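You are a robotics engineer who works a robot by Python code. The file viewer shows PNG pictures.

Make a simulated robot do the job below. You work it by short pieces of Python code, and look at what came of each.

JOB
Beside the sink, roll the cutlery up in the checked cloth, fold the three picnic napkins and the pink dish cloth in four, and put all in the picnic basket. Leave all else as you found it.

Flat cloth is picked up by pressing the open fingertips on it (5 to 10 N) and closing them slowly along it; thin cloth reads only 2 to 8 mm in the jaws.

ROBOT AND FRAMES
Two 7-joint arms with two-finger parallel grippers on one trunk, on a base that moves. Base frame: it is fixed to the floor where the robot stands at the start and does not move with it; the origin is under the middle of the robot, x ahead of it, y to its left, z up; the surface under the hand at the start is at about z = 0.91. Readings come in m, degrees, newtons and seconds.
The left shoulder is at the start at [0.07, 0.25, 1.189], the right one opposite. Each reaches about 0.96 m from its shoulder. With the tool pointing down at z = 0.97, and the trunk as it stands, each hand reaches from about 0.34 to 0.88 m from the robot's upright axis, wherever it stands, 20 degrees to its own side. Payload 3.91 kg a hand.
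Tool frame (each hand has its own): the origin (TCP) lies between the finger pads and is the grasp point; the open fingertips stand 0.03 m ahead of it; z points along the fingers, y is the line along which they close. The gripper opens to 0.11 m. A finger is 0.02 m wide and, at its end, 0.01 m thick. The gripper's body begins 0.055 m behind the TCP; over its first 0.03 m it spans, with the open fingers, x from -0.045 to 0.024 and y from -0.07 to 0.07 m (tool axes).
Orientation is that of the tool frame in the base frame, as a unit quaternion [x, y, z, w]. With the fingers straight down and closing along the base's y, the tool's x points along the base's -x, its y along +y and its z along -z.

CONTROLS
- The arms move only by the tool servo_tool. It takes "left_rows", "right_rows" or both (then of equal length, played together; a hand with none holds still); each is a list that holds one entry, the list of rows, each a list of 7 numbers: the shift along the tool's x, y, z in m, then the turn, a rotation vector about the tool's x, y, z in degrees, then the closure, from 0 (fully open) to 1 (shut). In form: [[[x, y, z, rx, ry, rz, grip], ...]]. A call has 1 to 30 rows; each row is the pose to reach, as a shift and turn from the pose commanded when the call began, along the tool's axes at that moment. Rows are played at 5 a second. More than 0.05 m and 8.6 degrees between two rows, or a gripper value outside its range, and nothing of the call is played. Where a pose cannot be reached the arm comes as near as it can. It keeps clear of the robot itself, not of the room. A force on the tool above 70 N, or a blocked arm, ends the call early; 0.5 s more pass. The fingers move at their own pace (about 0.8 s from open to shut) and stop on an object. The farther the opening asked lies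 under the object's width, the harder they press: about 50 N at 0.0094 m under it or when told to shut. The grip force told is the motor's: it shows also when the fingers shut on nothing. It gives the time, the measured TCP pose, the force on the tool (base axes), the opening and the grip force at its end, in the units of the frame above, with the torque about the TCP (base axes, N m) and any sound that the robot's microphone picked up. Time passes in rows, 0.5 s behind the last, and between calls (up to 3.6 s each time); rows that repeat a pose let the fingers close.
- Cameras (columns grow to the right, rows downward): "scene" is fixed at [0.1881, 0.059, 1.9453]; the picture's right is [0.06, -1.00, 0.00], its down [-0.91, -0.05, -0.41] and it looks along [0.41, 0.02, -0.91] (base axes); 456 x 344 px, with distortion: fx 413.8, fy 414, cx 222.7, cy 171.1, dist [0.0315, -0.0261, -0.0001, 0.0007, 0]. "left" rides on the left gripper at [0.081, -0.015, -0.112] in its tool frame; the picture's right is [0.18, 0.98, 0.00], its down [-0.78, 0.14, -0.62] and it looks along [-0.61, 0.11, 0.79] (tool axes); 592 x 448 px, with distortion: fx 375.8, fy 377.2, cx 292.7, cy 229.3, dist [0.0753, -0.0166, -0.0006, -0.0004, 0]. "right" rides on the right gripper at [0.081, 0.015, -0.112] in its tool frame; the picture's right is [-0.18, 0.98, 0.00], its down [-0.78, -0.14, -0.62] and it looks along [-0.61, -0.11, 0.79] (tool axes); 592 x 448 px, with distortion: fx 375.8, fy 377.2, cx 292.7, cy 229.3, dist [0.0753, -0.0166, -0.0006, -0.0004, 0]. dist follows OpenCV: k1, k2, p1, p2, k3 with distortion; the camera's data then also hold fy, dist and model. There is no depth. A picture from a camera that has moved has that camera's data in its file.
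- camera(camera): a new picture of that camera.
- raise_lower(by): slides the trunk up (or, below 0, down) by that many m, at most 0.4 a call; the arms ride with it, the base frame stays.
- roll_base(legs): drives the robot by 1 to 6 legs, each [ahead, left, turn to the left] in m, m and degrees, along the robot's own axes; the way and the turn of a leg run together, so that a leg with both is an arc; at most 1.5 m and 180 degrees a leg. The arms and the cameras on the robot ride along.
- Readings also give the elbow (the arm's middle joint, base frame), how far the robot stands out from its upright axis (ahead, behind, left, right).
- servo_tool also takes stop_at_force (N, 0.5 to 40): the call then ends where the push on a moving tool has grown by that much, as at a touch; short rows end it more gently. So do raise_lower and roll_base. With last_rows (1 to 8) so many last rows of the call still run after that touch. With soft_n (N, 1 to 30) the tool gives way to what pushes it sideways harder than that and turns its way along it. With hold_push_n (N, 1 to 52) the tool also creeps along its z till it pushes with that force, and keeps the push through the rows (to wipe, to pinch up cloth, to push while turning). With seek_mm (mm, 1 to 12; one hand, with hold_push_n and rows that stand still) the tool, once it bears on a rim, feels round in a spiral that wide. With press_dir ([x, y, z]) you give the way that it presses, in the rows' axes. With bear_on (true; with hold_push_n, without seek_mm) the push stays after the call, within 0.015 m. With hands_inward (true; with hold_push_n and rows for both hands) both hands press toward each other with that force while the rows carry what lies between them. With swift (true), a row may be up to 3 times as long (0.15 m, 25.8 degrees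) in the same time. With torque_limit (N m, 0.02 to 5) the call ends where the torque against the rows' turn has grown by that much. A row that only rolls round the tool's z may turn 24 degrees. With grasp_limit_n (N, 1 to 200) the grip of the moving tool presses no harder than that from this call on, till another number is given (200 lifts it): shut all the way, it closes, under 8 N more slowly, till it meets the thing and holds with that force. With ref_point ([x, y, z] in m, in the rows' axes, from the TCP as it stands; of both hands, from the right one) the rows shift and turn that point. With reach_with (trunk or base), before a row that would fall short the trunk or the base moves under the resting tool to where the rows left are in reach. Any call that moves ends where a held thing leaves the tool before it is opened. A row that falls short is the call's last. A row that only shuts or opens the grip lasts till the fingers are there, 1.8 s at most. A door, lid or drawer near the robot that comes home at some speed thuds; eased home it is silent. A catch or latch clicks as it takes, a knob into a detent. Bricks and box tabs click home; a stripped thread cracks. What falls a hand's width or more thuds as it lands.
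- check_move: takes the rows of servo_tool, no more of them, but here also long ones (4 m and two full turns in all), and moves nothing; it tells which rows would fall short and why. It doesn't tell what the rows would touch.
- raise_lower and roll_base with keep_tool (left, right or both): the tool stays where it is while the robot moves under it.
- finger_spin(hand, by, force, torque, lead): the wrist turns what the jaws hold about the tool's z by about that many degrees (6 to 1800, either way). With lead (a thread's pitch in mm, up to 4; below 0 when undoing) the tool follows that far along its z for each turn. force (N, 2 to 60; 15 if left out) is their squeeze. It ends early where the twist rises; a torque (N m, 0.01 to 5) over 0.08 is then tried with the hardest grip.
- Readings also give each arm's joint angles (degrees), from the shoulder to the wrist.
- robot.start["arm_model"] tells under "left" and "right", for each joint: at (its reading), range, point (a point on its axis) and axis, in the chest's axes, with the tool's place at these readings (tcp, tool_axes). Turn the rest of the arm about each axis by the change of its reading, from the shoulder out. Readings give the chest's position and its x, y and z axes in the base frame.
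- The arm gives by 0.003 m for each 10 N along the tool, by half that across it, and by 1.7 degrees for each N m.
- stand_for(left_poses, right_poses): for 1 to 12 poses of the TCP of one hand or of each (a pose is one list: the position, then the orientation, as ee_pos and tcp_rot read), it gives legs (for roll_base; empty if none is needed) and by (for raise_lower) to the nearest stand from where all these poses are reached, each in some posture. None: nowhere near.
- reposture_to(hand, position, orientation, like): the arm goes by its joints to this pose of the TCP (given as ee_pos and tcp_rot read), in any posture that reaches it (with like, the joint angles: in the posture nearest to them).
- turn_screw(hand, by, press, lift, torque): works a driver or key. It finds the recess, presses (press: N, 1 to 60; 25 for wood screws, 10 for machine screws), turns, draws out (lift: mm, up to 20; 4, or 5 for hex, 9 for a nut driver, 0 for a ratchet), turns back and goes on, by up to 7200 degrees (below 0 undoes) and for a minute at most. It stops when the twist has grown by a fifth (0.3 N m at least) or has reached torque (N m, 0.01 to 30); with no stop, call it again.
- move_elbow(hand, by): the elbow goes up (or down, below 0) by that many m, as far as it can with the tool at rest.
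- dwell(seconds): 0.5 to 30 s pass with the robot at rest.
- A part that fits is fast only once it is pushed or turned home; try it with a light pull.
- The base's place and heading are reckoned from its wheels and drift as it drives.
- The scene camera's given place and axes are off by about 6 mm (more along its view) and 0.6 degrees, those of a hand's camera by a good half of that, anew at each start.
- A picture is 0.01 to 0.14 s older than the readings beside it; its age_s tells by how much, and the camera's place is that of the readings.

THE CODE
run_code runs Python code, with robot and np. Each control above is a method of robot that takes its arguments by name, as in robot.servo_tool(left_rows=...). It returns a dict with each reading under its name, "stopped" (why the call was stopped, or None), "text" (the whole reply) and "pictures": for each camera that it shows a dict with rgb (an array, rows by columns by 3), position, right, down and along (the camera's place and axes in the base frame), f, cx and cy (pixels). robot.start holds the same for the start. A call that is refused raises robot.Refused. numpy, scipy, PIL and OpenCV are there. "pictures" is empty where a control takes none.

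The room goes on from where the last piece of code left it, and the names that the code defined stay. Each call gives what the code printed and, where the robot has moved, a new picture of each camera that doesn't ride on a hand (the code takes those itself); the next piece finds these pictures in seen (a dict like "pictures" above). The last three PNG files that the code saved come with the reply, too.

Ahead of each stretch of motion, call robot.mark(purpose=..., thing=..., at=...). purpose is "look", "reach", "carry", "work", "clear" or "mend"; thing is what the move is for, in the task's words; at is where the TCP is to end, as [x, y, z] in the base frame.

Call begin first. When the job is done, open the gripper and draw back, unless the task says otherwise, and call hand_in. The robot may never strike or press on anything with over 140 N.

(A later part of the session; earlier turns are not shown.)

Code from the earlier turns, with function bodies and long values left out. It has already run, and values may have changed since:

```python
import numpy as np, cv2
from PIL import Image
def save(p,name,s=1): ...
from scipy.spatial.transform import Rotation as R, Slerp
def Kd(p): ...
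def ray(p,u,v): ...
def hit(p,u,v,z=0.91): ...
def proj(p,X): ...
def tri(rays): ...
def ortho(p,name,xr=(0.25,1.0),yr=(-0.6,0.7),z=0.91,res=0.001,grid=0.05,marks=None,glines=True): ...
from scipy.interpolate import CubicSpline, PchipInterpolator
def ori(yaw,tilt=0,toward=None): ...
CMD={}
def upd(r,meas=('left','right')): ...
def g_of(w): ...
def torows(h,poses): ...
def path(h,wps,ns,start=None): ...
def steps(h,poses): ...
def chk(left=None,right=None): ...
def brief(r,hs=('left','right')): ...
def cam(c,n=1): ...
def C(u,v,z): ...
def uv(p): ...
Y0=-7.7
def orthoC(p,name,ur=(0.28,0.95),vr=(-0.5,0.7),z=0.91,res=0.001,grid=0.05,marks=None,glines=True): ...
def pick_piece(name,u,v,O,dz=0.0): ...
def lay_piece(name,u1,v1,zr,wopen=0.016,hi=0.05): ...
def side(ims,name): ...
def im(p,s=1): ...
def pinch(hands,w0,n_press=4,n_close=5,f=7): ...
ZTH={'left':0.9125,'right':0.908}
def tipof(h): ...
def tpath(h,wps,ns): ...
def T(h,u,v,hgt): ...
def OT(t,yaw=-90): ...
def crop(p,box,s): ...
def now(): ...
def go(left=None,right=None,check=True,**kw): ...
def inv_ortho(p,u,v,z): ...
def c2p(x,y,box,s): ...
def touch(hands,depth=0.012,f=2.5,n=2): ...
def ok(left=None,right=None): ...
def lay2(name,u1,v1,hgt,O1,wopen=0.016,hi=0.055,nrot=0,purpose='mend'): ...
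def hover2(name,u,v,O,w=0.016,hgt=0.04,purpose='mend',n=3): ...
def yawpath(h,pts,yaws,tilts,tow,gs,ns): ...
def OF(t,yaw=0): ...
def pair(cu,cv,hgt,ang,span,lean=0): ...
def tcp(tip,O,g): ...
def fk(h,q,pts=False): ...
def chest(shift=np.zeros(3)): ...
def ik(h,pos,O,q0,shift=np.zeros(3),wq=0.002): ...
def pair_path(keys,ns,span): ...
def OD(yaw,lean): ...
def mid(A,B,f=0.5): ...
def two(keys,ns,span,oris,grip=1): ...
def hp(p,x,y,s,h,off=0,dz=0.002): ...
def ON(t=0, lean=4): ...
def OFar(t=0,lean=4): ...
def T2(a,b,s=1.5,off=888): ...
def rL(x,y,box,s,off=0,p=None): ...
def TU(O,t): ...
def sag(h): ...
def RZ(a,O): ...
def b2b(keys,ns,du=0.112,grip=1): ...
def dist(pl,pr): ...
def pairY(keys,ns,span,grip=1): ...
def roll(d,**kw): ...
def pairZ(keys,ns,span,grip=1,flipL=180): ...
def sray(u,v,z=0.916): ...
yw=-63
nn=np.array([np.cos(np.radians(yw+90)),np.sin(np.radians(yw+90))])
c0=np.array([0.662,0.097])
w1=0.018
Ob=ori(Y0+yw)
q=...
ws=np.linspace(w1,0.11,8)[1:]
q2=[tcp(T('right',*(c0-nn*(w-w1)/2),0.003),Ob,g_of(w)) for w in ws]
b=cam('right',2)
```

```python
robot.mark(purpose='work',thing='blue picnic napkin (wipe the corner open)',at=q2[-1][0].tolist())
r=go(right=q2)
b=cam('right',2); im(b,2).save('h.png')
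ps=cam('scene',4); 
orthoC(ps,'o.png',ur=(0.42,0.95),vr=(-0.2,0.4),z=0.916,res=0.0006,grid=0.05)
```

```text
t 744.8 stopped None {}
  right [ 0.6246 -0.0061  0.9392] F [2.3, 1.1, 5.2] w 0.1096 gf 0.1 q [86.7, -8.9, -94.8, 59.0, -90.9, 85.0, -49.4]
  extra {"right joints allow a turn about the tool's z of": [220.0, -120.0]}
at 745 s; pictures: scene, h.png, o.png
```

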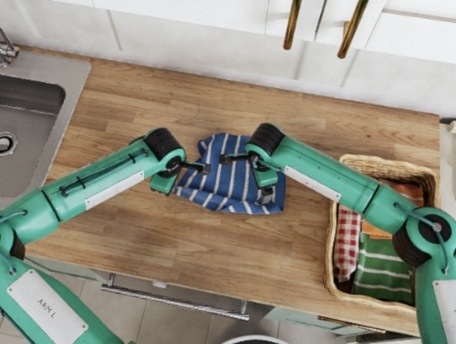

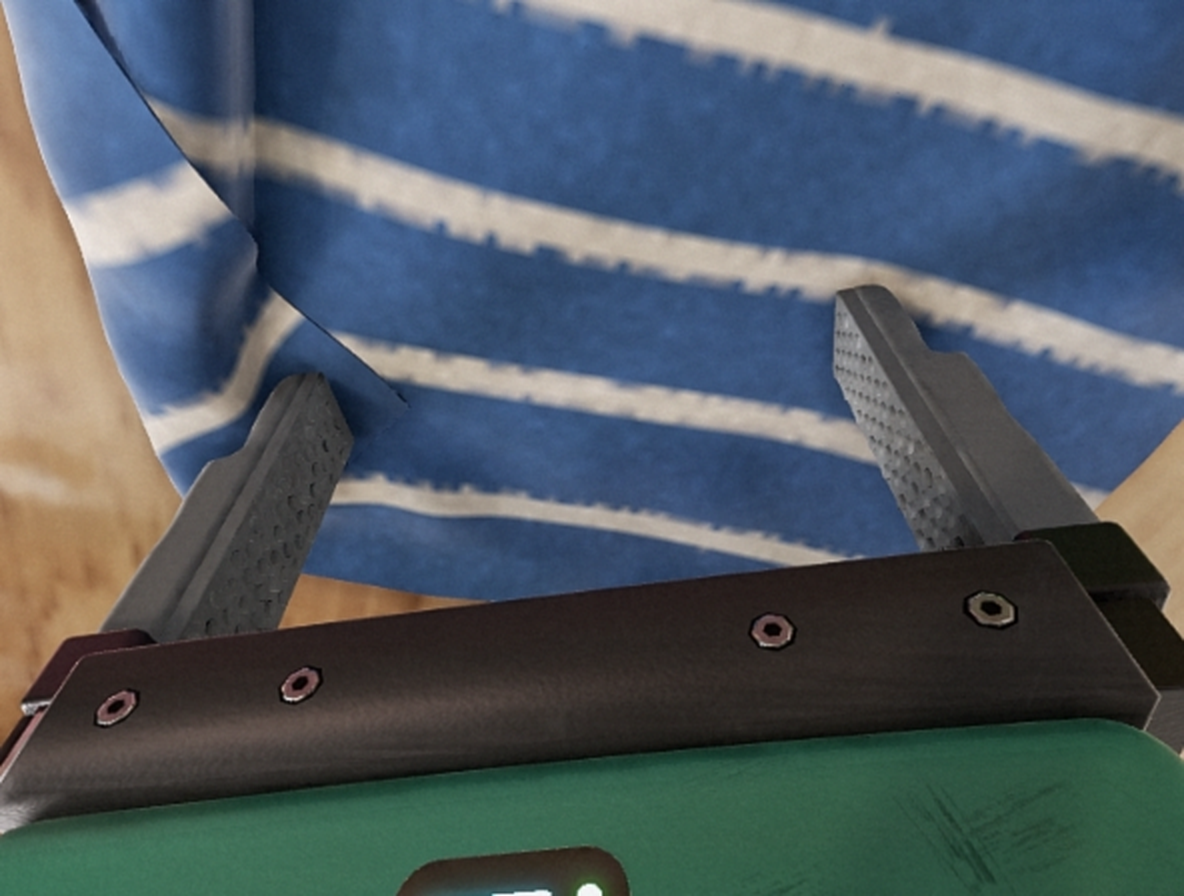

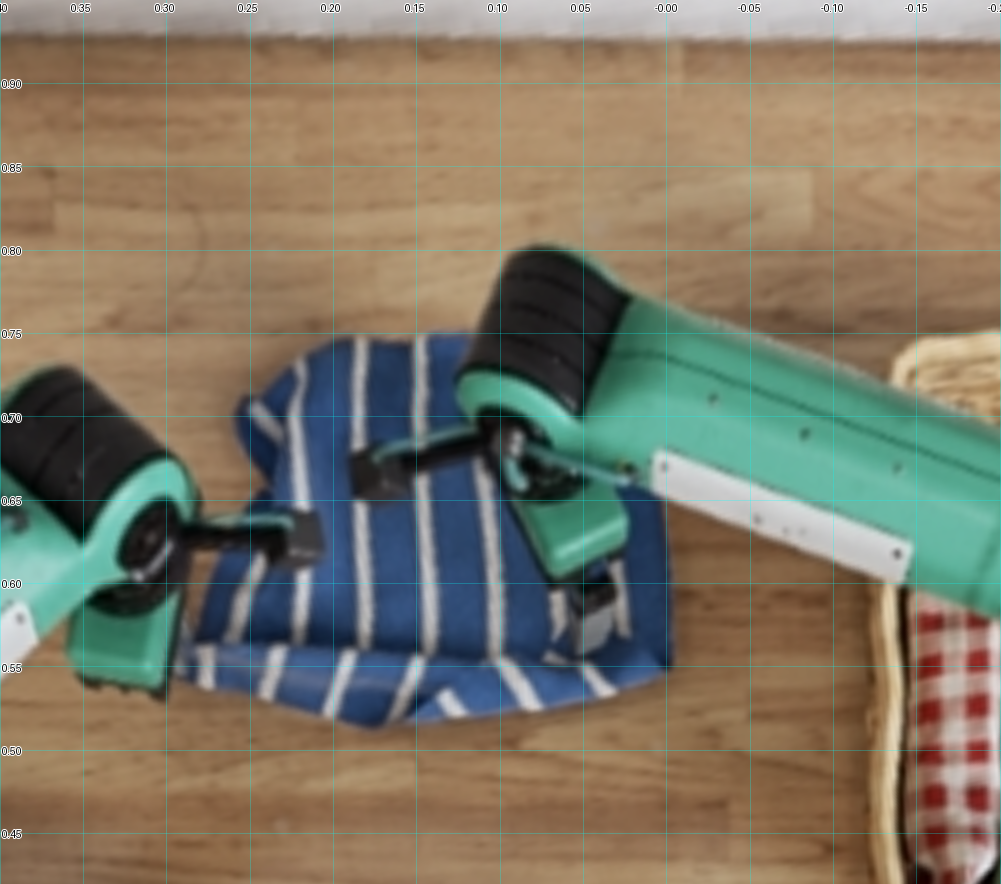

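```python
robot.mark(purpose='work',thing='blue picnic napkin (draw the corner out)',at=T('left',0.465,0.265,0.045).tolist())
p=tpath('left',[(T('left',0.505,0.279,0.025),ori(Y0+84),1),(T('left',0.462,0.262,0.014),ori(Y0+88),1)],[3,3])
print(ok(p)); r=go(left=p)
a=cam('left',2); b=cam('right',2); side([im(a,1.5),im(b,1.5)],'h.png')
ps=cam('scene',4); 
orthoC(ps,'o.png',ur=(0.38,0.85),vr=(-0.1,0.4),z=0.916,res=0.0005,grid=0.05)
```

```text
(True, 'every row is in reach')
t 746.3 stopped None {}
  left [0.4929 0.1986 0.9545] F [0.4, -1.5, -0.1] w 0.0022 gf 8.4 q [106.1, 69.9, -116.2, 123.0, 88.4, -78.1, 140.5]
  extra {"left joints allow a turn about the tool's z of": [310.0, -30.0]}
at 746 s; pictures: scene, h.png, o.png
```

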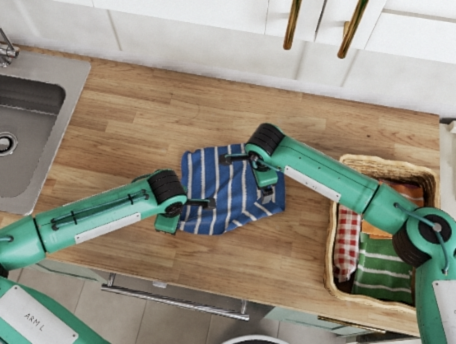

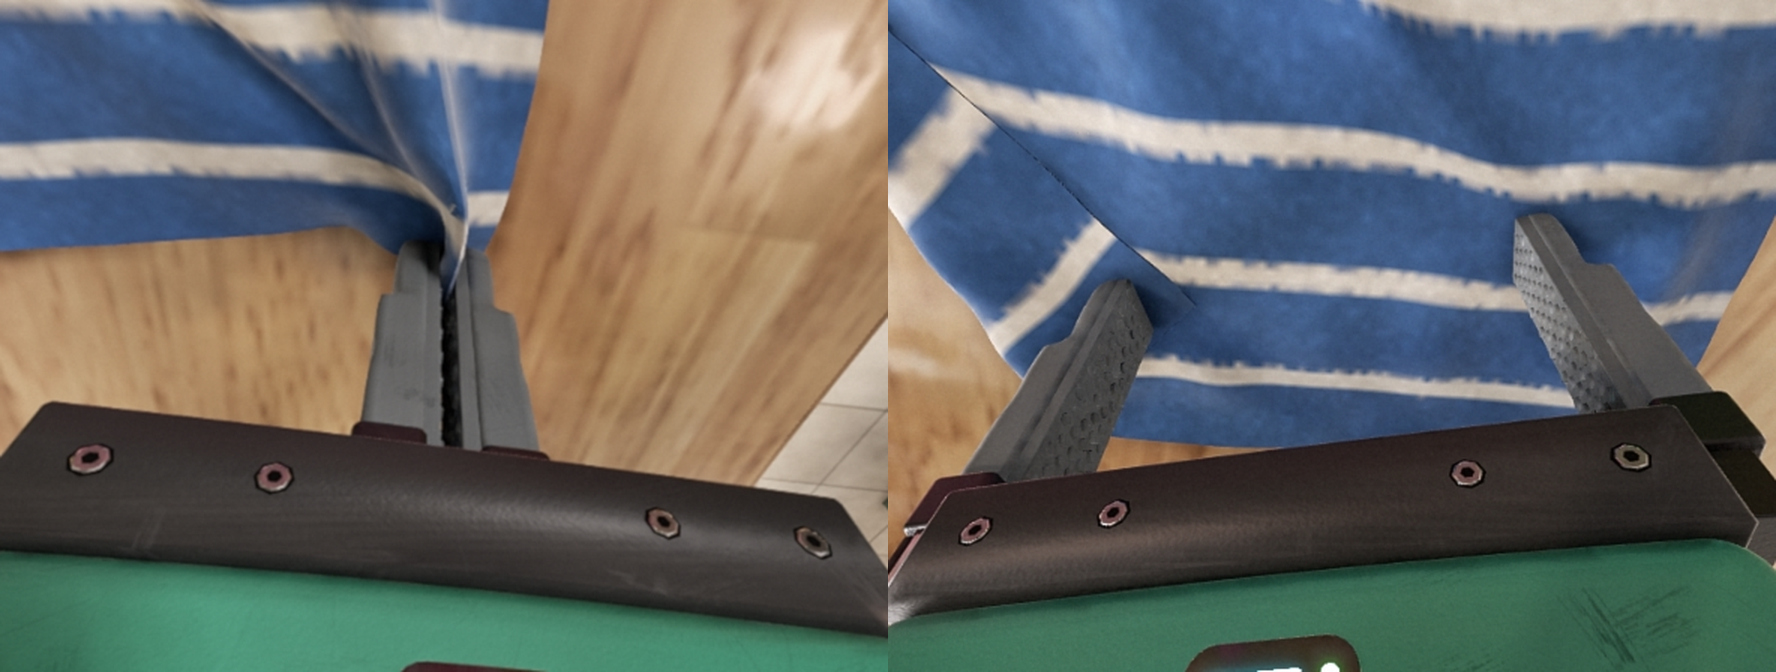

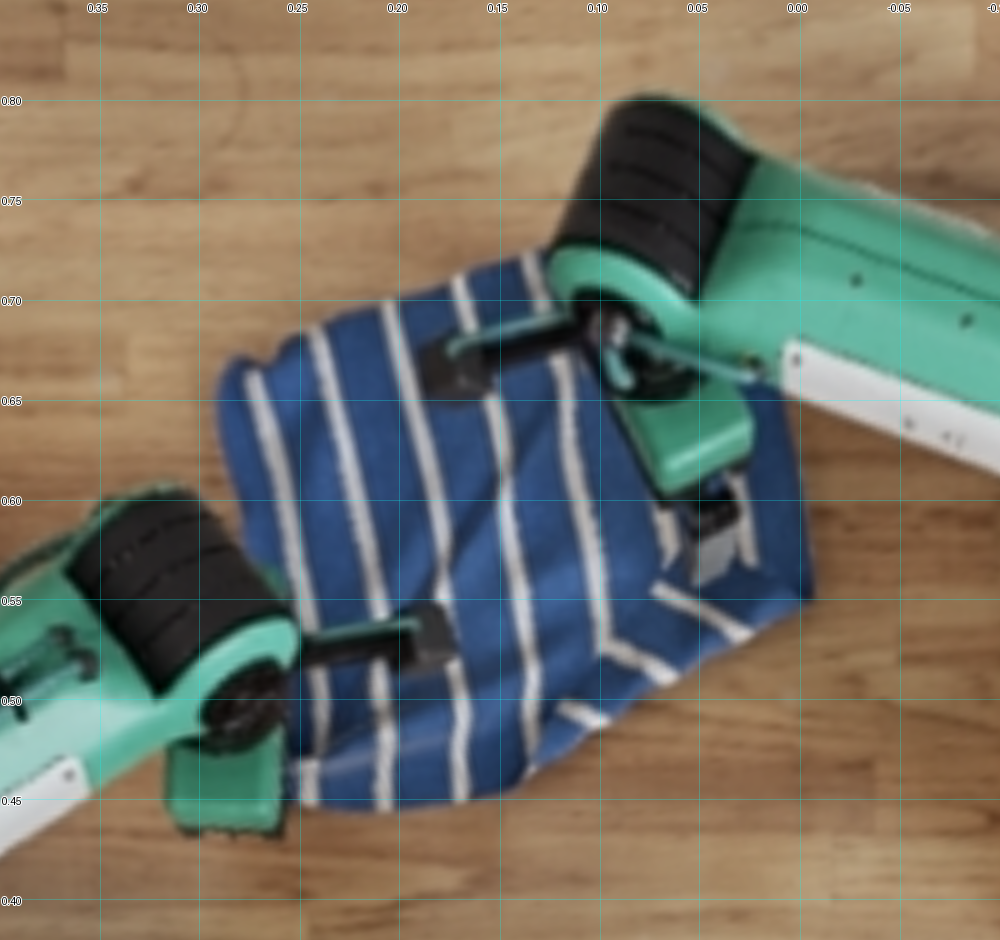

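```python
robot.mark(purpose='reach',thing='blue picnic napkin (midline for the first fold)',at=T('right',0.61,0.035,0.10).tolist())
P,O=CMD['left']; tl=uv(tipof('left')); tr=uv(tipof('right'))
p=tpath('left',[(T('left',tl[0],tl[1],0.016),O,g_of(0.02)),(T('left',tl[0]+0.008,tl[1],0.05),ori(Y0+90),g_of(0.03)),(T('left',0.56,0.25,0.075),ori(Y0+99),g_of(0.046))],[2,2,5])
q=tpath('right',[(T('right',tr[0],tr[1],0.008),CMD['right'][1],0),(T('right',tr[0],tr[1]-0.005,0.045),CMD['right'][1],0.05),(T('right',0.61,0.03,0.075),ori(Y0-81),g_of(0.046))],[2,2,5])
print(ok(p,q)); r=go(left=p,right=q)
a=cam('left',3); b=cam('right',3); side([im(a,1.5),im(b,1.5)],'h.png')
orthoC(a,'ol.png',ur=(0.38,0.80),vr=(0.16,0.40),z=ZTH['left']+0.002,res=0.0005,grid=0.02)
orthoC(b,'or.png',ur=(0.42,0.84),vr=(-0.1,0.14),z=ZTH['right']+0.002,res=0.0005,grid=0.02)
side([Image.open('ol.png'),Image.open('or.png')],'o2.png')
ps=cam('scene',4); 
orthoC(ps,'o.png',ur=(0.38,0.85),vr=(-0.1,0.4),z=0.916,res=0.0005,grid=0.05)
Image.open('h.png').save('h.png')
```

```text
(True, 'every row is in reach')
t 748.7 stopped None {}
  left [0.589  0.1718 1.0164] F [-0.2, -1.4, 0.1] w 0.0462 gf 0.1 q [110.3, 58.3, -113.3, 106.3, 98.2, -81.8, 144.5]
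  right [ 0.6065 -0.0503  1.0092] F [0.9, 0.1, 0.0] w 0.0456 gf 0.0 q [92.3, -0.6, -91.5, 71.1, -87.6, 89.5, -27.6]
  extra {"left joints allow a turn about the tool's z of": [310.0, -30.0], "right joints allow a turn about the tool's z of": [200.0, -140.0]}
at 749 s; pictures: scene, o2.png, o.png, h.png
```

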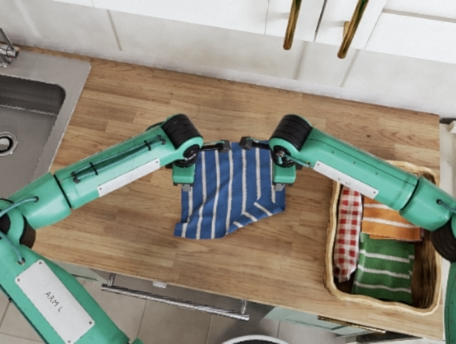

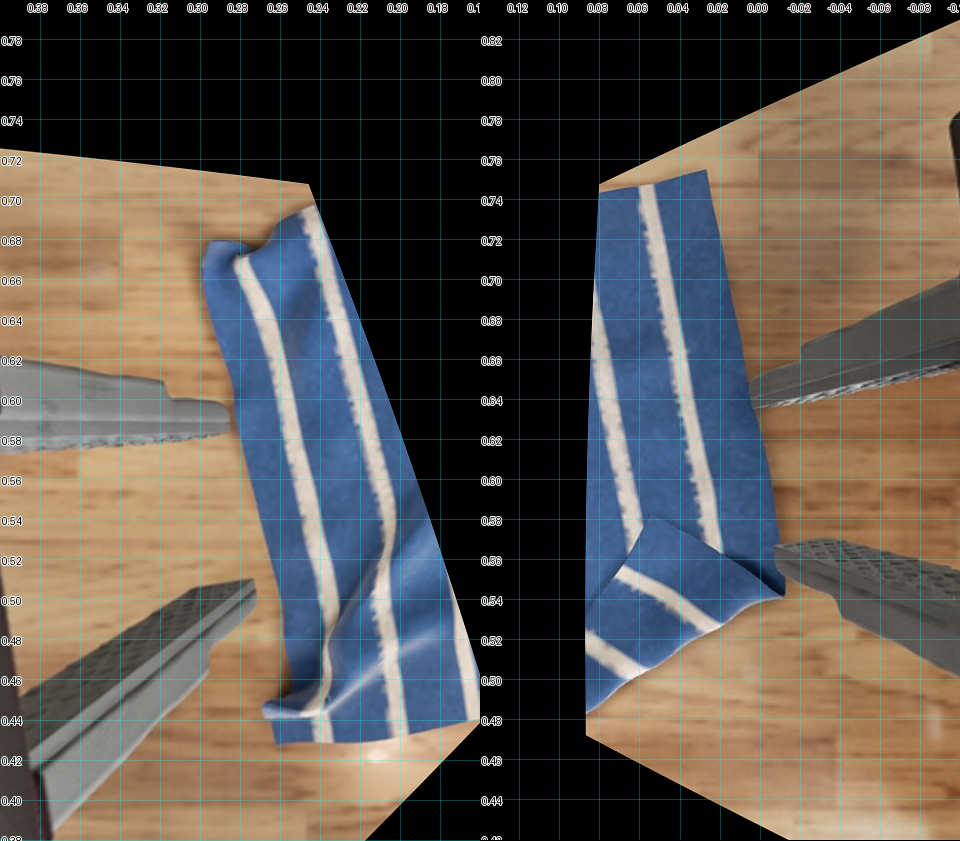

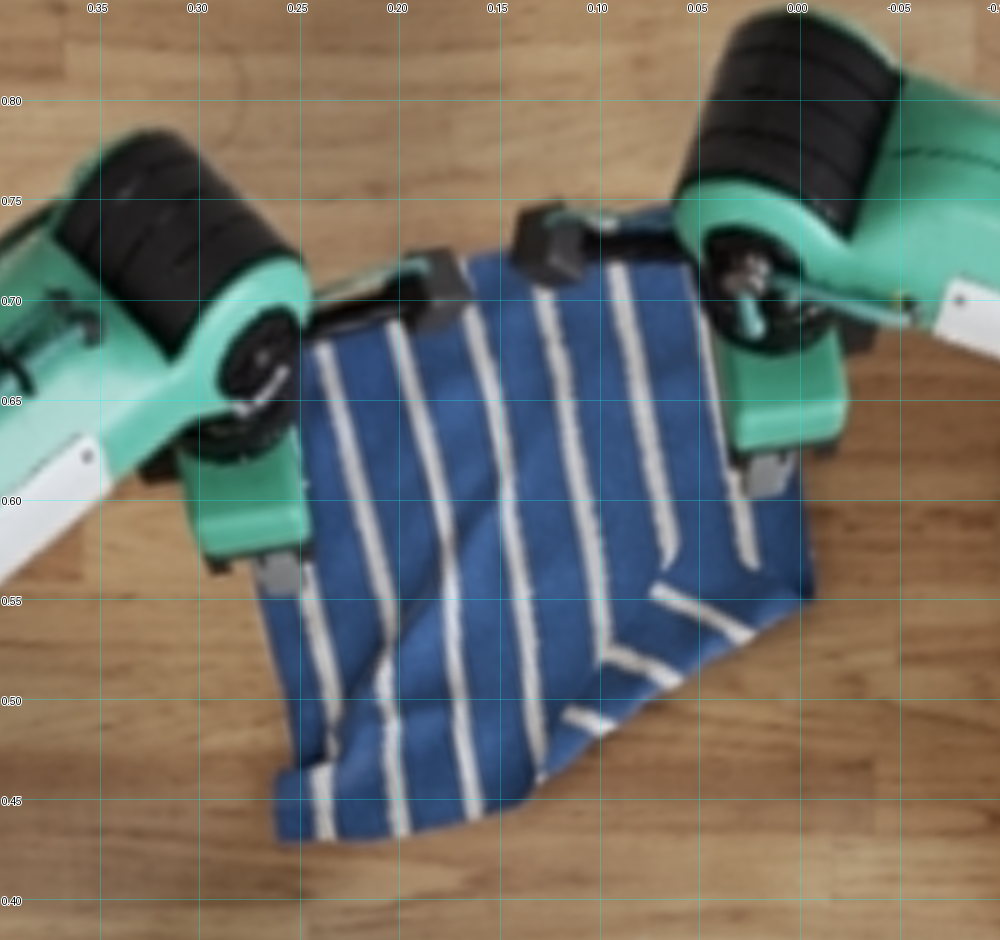

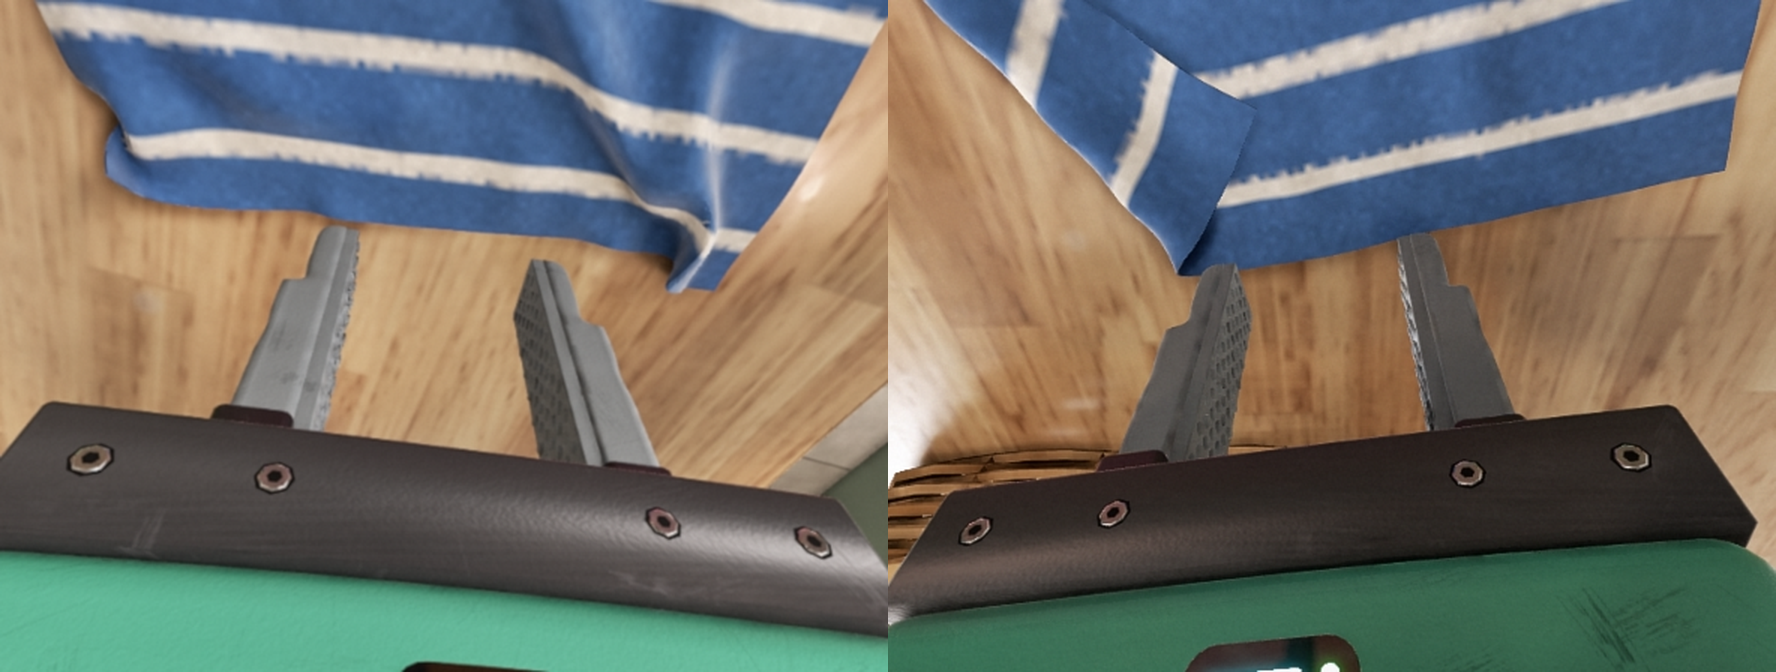

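```python
robot.mark(purpose='reach',thing='blue picnic napkin (pinch midline)',at=T('right',0.601,0.012,0.032).tolist())
OL=ori(Y0+103); OR_=ori(Y0-78); w0=0.046
Lp=(0.5365,0.2525); Rp=(0.6005,0.012)
p=tpath('left',[(T('left',*Lp,0.03),OL,g_of(w0)),(T('left',*Lp,0.008),OL,g_of(w0)),(T('left',*Lp,0.0015),OL,g_of(w0))],[3,1,2])
q=tpath('right',[(T('right',*Rp,0.03),OR_,g_of(w0)),(T('right',*Rp,0.008),OR_,g_of(w0)),(T('right',*Rp,0.002),OR_,g_of(w0))],[3,1,2])
r=go(left=p,right=q)
a=cam('left',1); b=cam('right',1); side([im(a,1.5),im(b,1.5)],'h.png')
```

```text
t 750.1 stopped None {}
  left [0.5652 0.1787 0.9435] F [0.7, -1.6, 3.9] w 0.0462 gf 0.0 q [104.6, 60.4, -116.8, 110.1, 91.7, -74.4, 151.0]
  right [ 0.5953 -0.0673  0.9392] F [1.6, 0.5, 4.1] w 0.0456 gf 0.0 q [87.2, 2.2, -95.1, 74.9, -91.8, 84.4, -29.2]
  extra {"left joints allow a turn about the tool's z of": [320.0, -20.0], "right joints allow a turn about the tool's z of": [200.0, -140.0]}
at 750 s; pictures: scene, h.png
```

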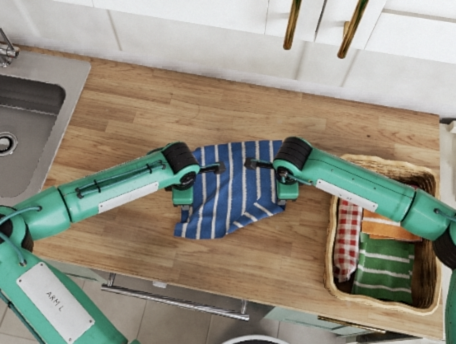

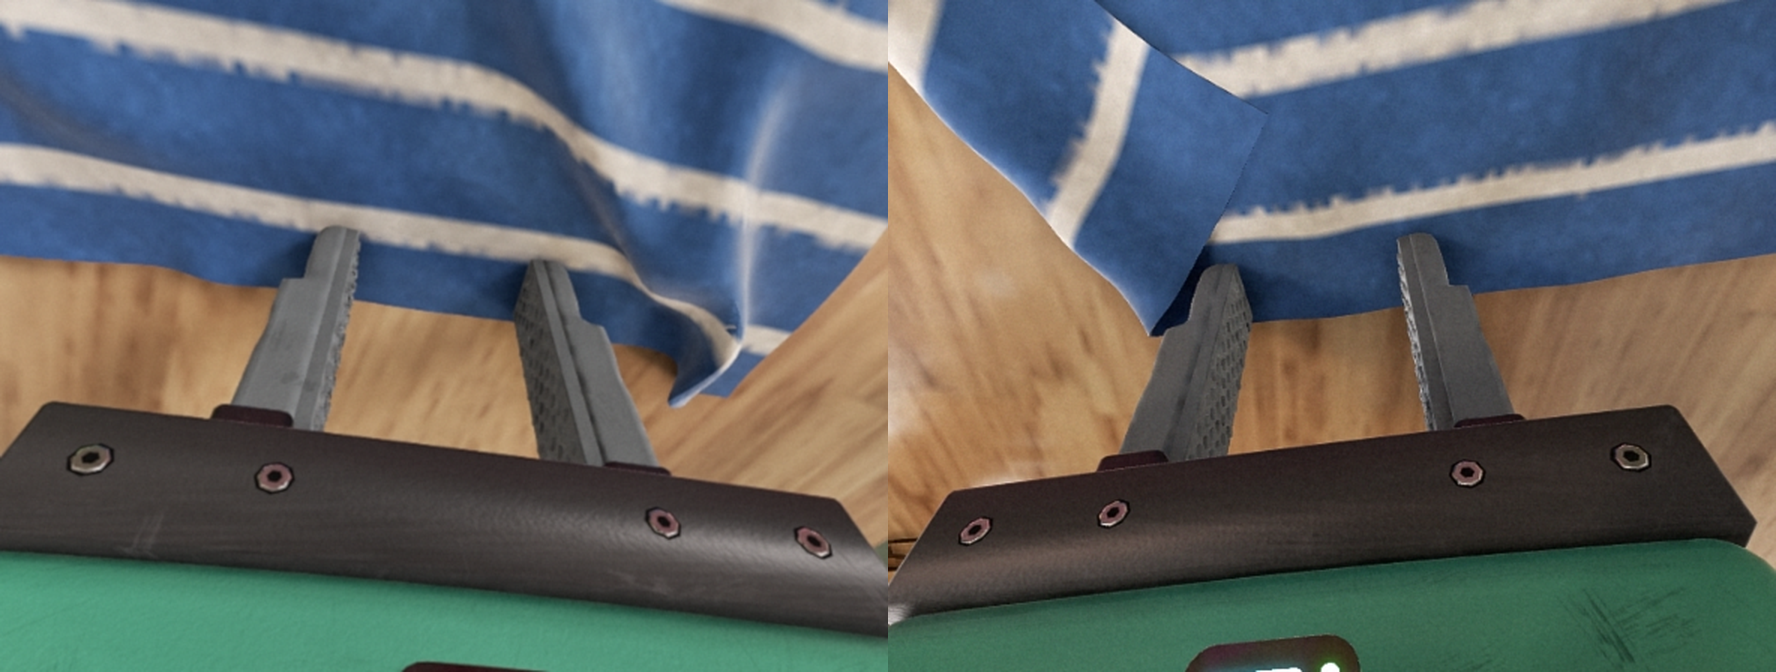

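```python
robot.mark(purpose='work',thing='blue picnic napkin (pinch midline)',at=CMD['right'][0].tolist())
r=pinch(['left','right'],w0,n_press=2,n_close=4,f=7)
a=cam('left',1); b=cam('right',1); side([im(a,1.5),im(b,1.5)],'h.png')
```

```text
t 762.2 stopped None {}
  left [0.5656 0.1783 0.9434] F [-0.3, -1.4, 8.6] w 0.0022 gf 10.7 q [103.9, 60.5, -116.0, 110.0, 91.4, -74.7, 151.0]
  right [ 0.595  -0.0671  0.939 ] F [0.9, 0.3, 6.5] w 0.0022 gf 11.6 q [87.1, 2.1, -95.0, 74.8, -91.7, 84.4, -29.3]
  extra {'left_mean force': [0.02, -1.34, 6.92], 'right_mean force': [0.67, 0.11, 7.0], "left joints allow a turn about the tool's z of": [320.0, -20.0], "right joints allow a turn about the tool's z of": [200.0, -140.0]}
at 762 s; pictures: scene, h.png
```

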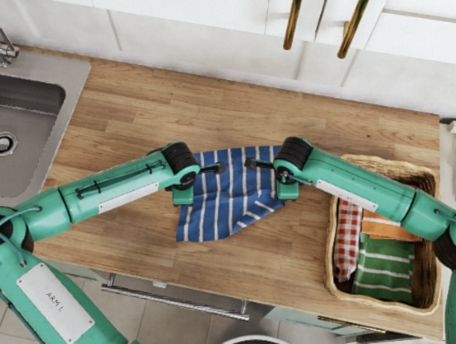

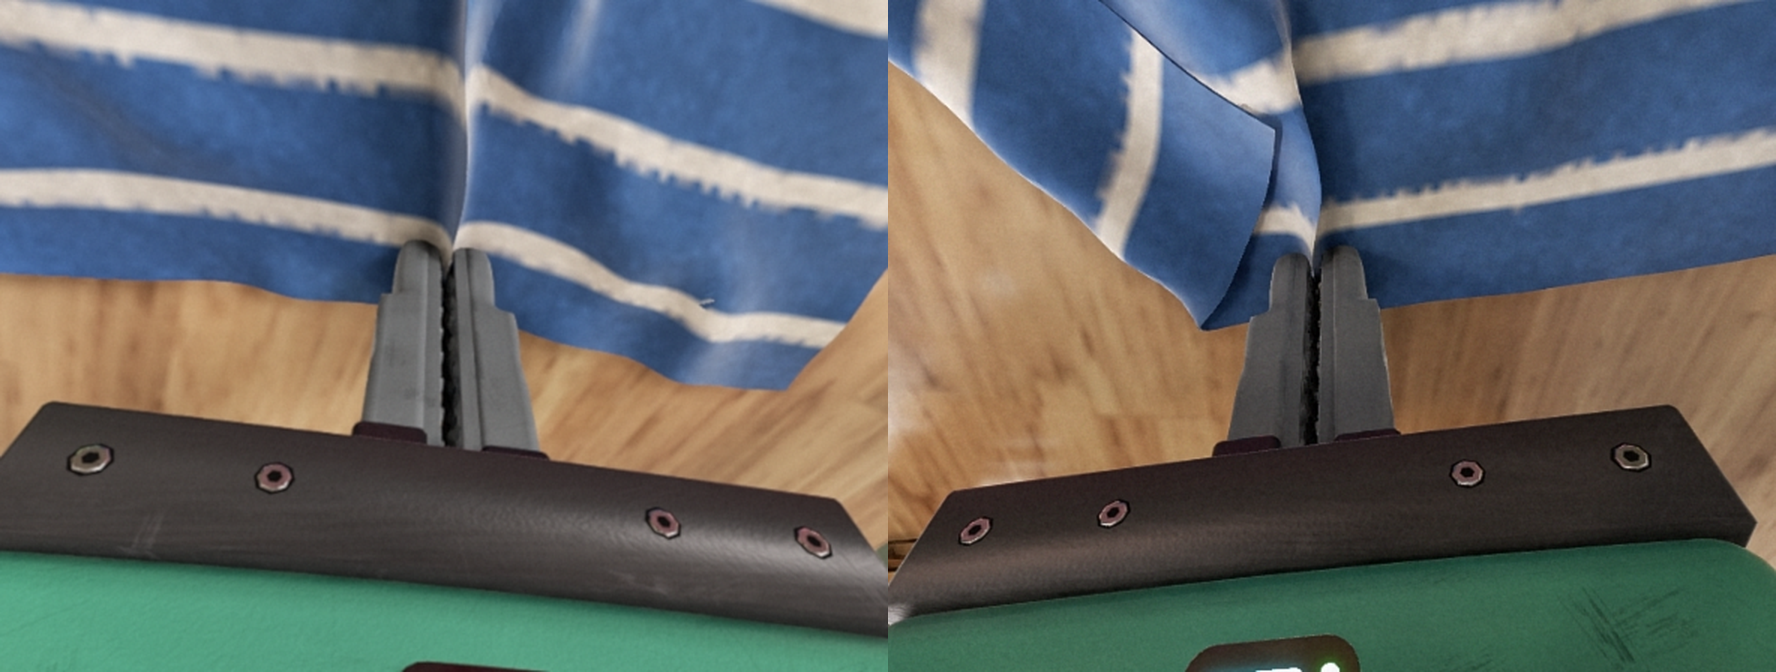

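```python
def pairS(keys,ns):
    """keys: (uc,vc,h,yaw,tilt,span,grip)"""
    t=np.concatenate([[0],np.cumsum(ns)]); K=PchipInterpolator(t,np.array(keys,float))(np.arange(1,t[-1]+1))
    pl=[];pr=[]
    for uc,vc,hh,yw,tl,sp,g in K:
        g=float(np.clip(g,0,1)); d=R.from_euler('z',yw,degrees=True).apply([sp/2,0,0])
        pl.append(tcp(T('left',uc-d[0],vc-d[1],hh+0.002),TU(ori(Y0+yw+180),tl),g)); pr.append(tcp(T('right',uc+d[0],vc+d[1],hh+0.002),TU(ori(Y0+yw),tl),g))
    return pl,pr
robot.mark(purpose='work',thing='blue picnic napkin (first fold)',at=T('right',0.42,-0.025,0.21).tolist())
keys=[(0.5685,0.132,0.0,-75.5,0,0.249,1),(0.56,0.13,0.07,-77,0,0.257,1),(0.52,0.12,0.155,-83,0,0.26,1),(0.42,0.105,0.18,-90,0,0.26,1)]
pl,pr=pairS(keys,[4,4,6]); print(ok(pl,pr),steps('left',pl),steps('right',pr))
r=go(left=pl,right=pr)
```

```text
(True, 'every row is in reach') (np.float64(0.026517908326441703), np.float64(1.7922794117647063)) (np.float64(0.02915611795230384), np.float64(2.7107618563157474))
t 766.0 stopped None {}
  left [0.4479 0.1763 1.1225] F [-0.2, -1.2, -0.2] w 0.0022 gf 10.6 q [122.4, 69.8, -104.4, 127.8, 108.3, -96.4, 148.0]
  right [ 0.4121 -0.0811  1.1169] F [0.9, 0.2, -0.1] w 0.0022 gf 11.4 q [101.8, 11.0, -83.0, 108.9, -76.3, 94.7, 8.5]
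  extra {"left joints allow a turn about the tool's z of": [320.0, -20.0], "right joints allow a turn about the tool's z of": [220.0, -180.0]}
at 766 s; pictures: scene
```

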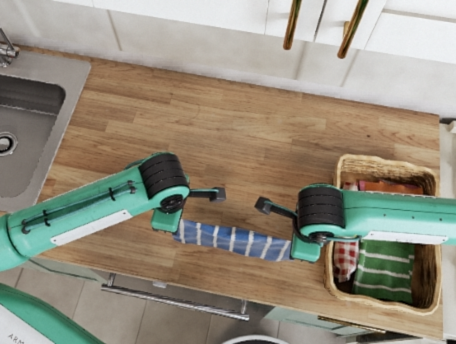

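```python
a=cam('left',1); b=cam('right',1); side([im(a,1.5),im(b,1.5)],'h.png')
ps=cam('scene',1); crop(ps,(130,120,340,300),5).save('s.png')
```

```text
at 768 s; pictures: h.png, s.png
```

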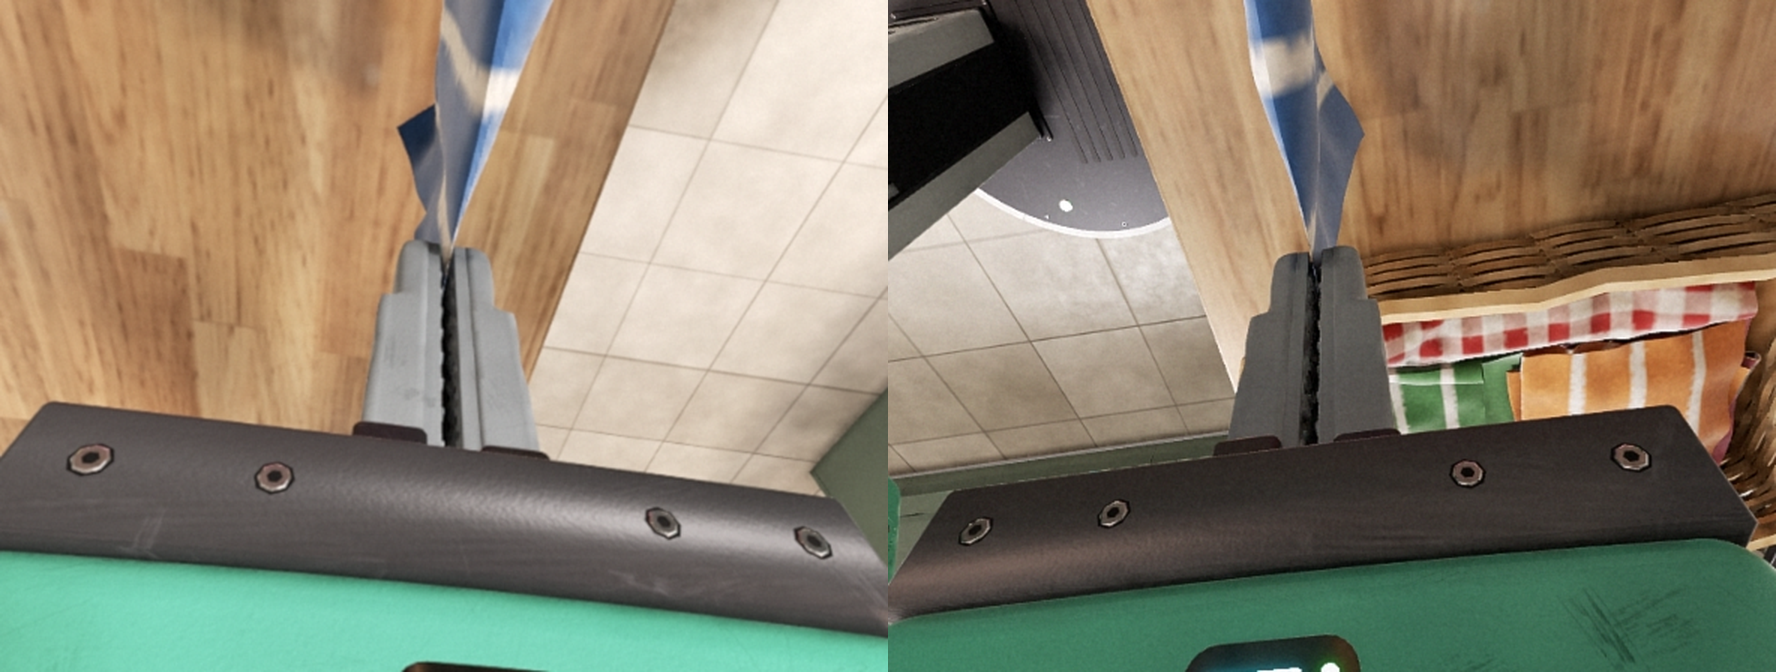

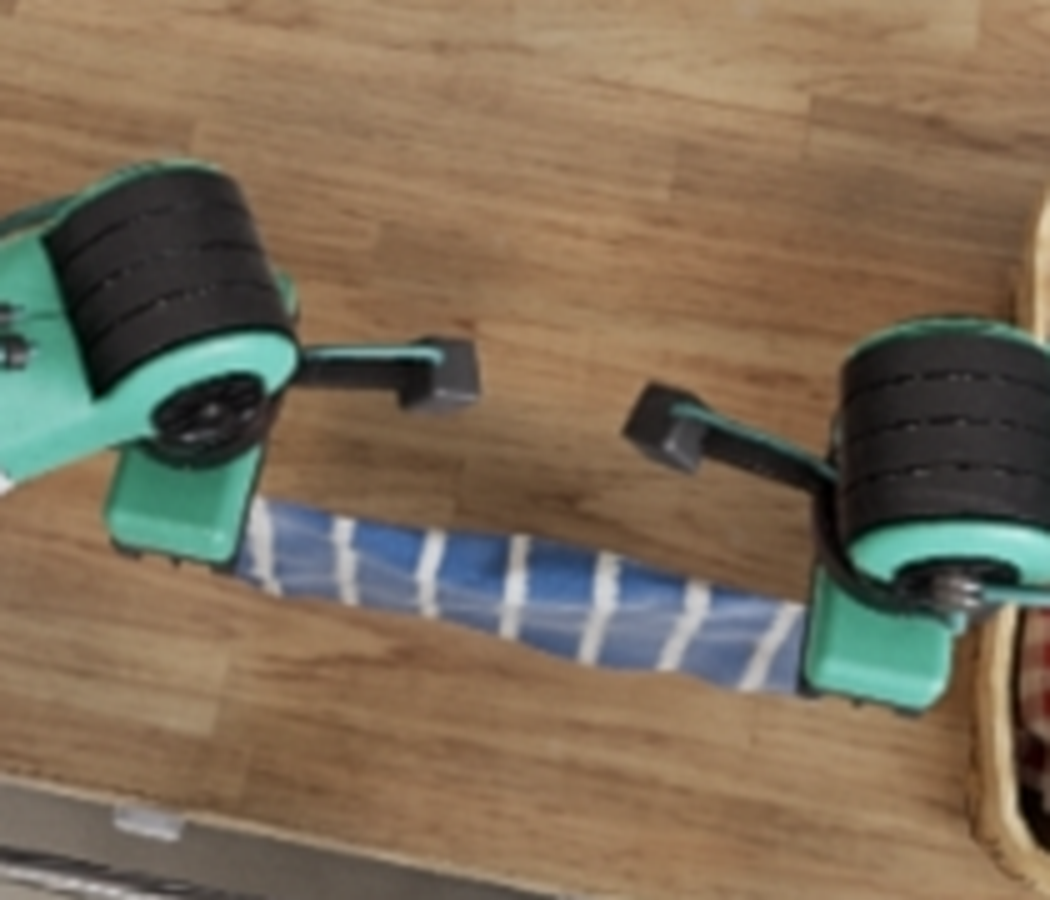

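```python
for nm,p_,x,y in (('D',a,398/1.5,128/1.5),('C',b,(1365-888)/1.5,135/1.5)):
    for hh in (0.03,0.04,0.05): print(nm,hh,uv(hit(p_,x,y,0.911+hh)).round(3))
a=cam('left',1); b=cam('right',1)
side([crop(a,(230,0,380,190),5),crop(b,(220,0,350,190),5)],'c.png')
print(uv(tipof('left')),uv(tipof('right')))
for x,y in ((280,595),(510,638),(585,662),(670,670),(800,695)):
    px=c2p(x,y,(130,120,340,300),5); o,w=ray(ps,*px)
    print([uv(hit(ps,*px,0.911+hh)).round(3) for hh in (0.04,0.06)])
```

```text
D 0.03 [0.438 0.248 0.941]
D 0.04 [0.438 0.245 0.951]
D 0.05 [0.438 0.242 0.961]
C 0.03 [ 0.437 -0.039  0.941]
C 0.04 [ 0.437 -0.035  0.951]
C 0.05 [ 0.437 -0.032  0.961]
[0.42   0.235  1.0945] [ 0.42  -0.025  1.09 ]
[array([0.418, 0.224, 0.951]), array([0.414, 0.221, 0.971])]
[array([0.419, 0.109, 0.951]), array([0.414, 0.108, 0.971])]
[array([0.415, 0.071, 0.951]), array([0.41 , 0.072, 0.971])]
[array([0.419, 0.03 , 0.951]), array([0.414, 0.031, 0.971])]
[array([ 0.419, -0.033,  0.951]), array([ 0.414, -0.03 ,  0.971])]
at 768 s; pictures: c.png
```

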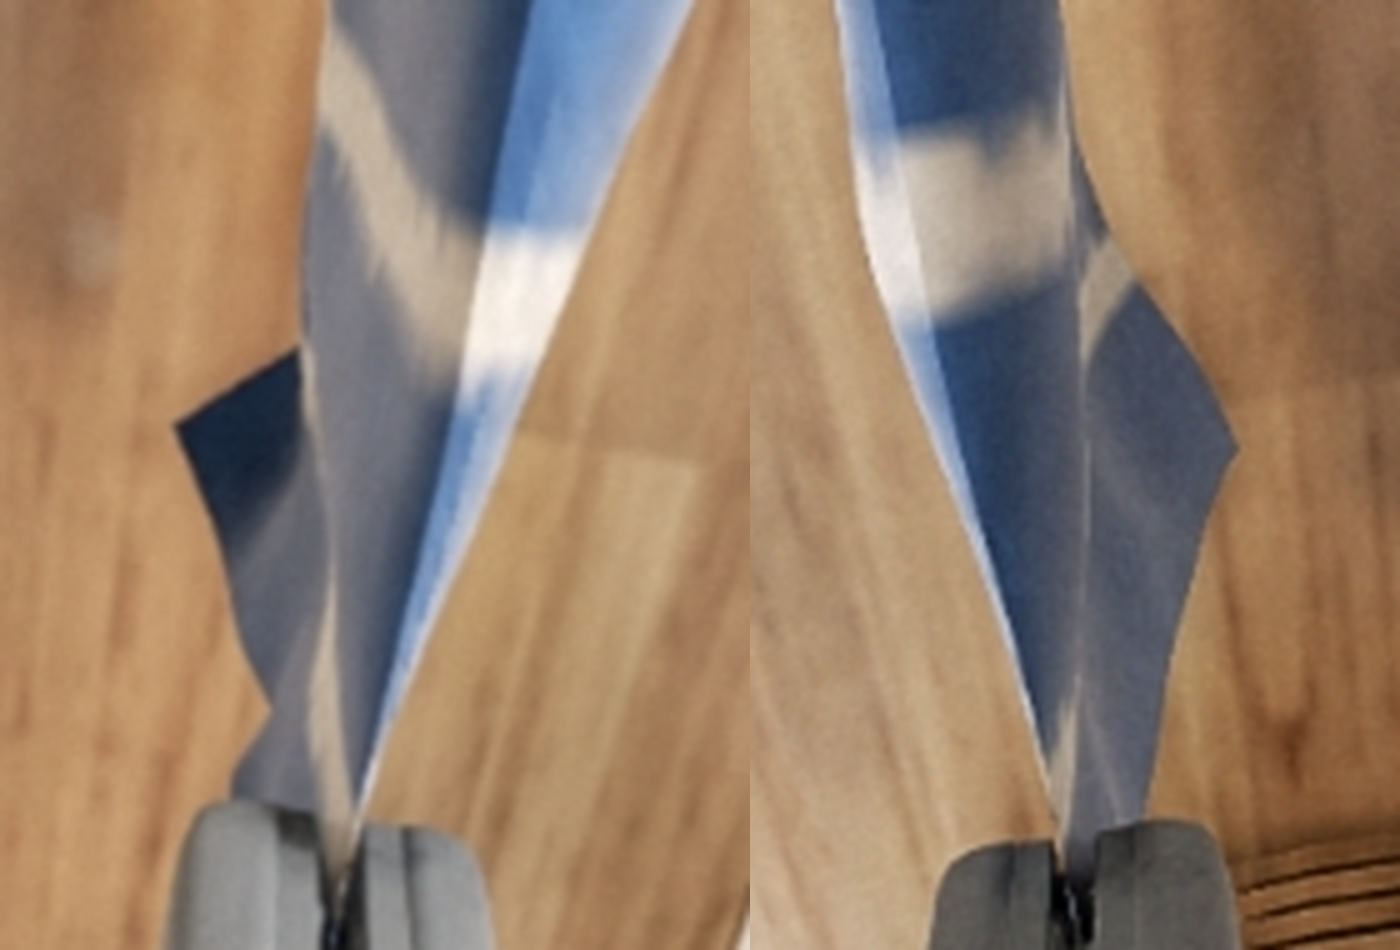

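```python
robot.mark(purpose='work',thing='blue picnic napkin (first fold, lay down)',at=T('right',0.61,-0.026,0.04).tolist())
keys=[(0.42,0.105,0.18,-90,0,0.26,1),(0.428,0.105,0.152,-90,0,0.263,1),(0.475,0.105,0.132,-90,-2,0.263,1),(0.515,0.105,0.105,-90,-5,0.263,1)]
pl,pr=pairS(keys,[2,3,3]); r=go(left=pl,right=pr)
a=cam('left',1); b=cam('right',1); side([im(a,1.5),im(b,1.5)],'h.png')
ps=cam('scene',1); crop(ps,(130,120,340,300),5).save('s.png')
```

```text
t 770.4 stopped None {}
  left [0.5453 0.1643 1.0467] F [0.2, -1.3, 0.0] w 0.0022 gf 10.3 q [112.1, 59.9, -110.4, 111.0, 103.5, -88.5, 139.1]
  right [ 0.5099 -0.096   1.0419] F [0.7, 0.1, -0.3] w 0.0022 gf 11.9 q [94.0, 10.7, -88.6, 93.4, -81.4, 92.7, -7.4]
  extra {"left joints allow a turn about the tool's z of": [310.0, -30.0], "right joints allow a turn about the tool's z of": [220.0, -160.0]}
at 770 s; pictures: scene, h.png, s.png
```

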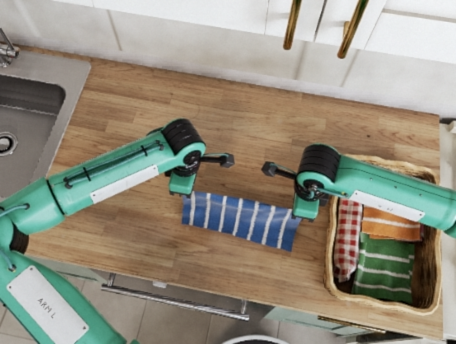

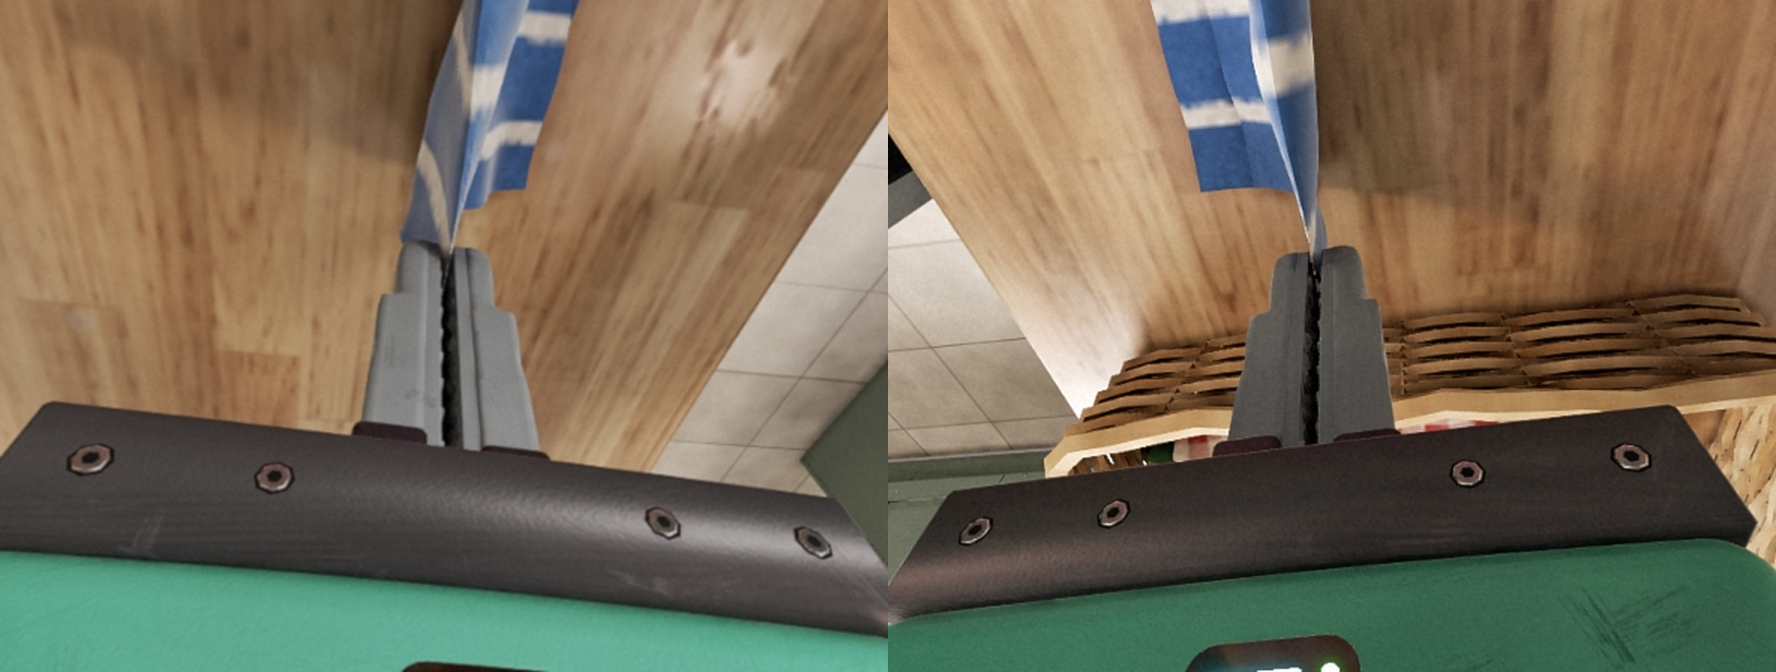

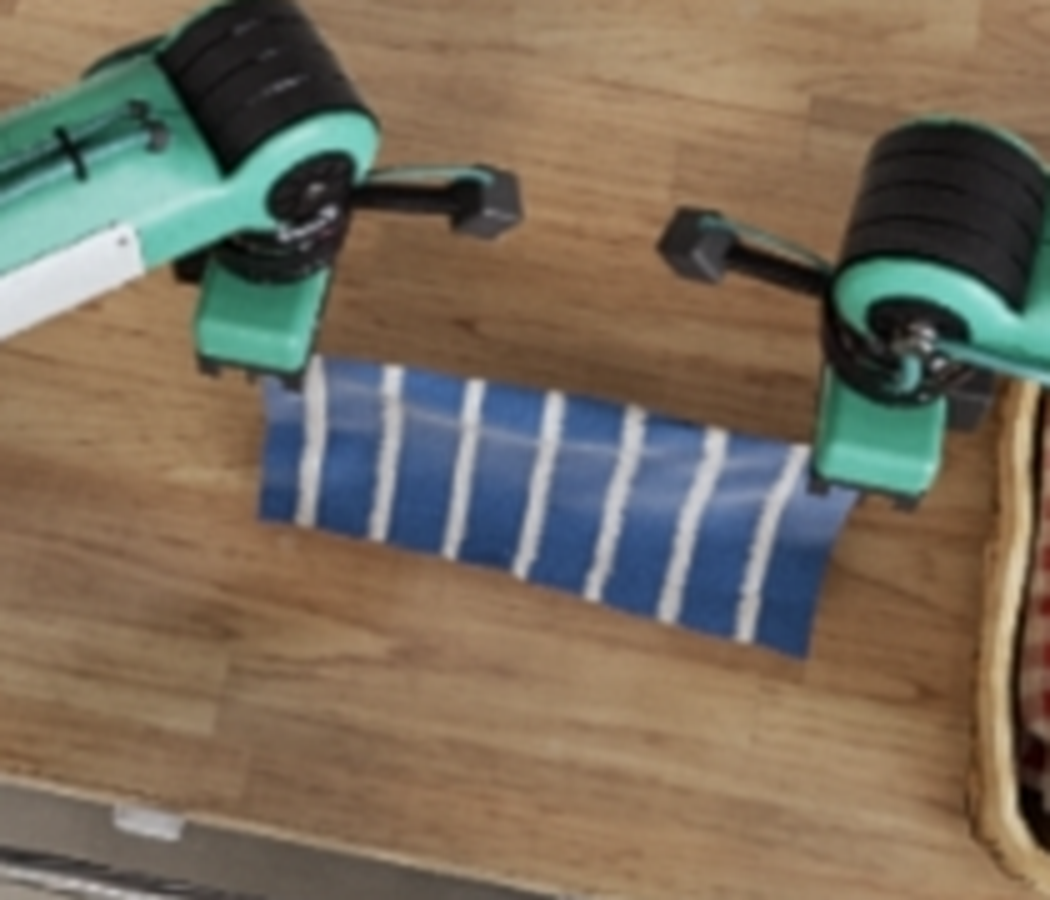

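```python
a=cam('left',5); b=cam('right',5)
side([crop(a,(250,0,400,180),5.5),crop(b,(160,0,300,180),5.5)],'c.png')
ps=cam('scene',10); orthoC(ps,'o.png',ur=(0.40,0.60),vr=(-0.08,0.30),z=0.913,res=0.0003,grid=0.05)
```

```text
at 770 s; pictures: c.png, o.png
```

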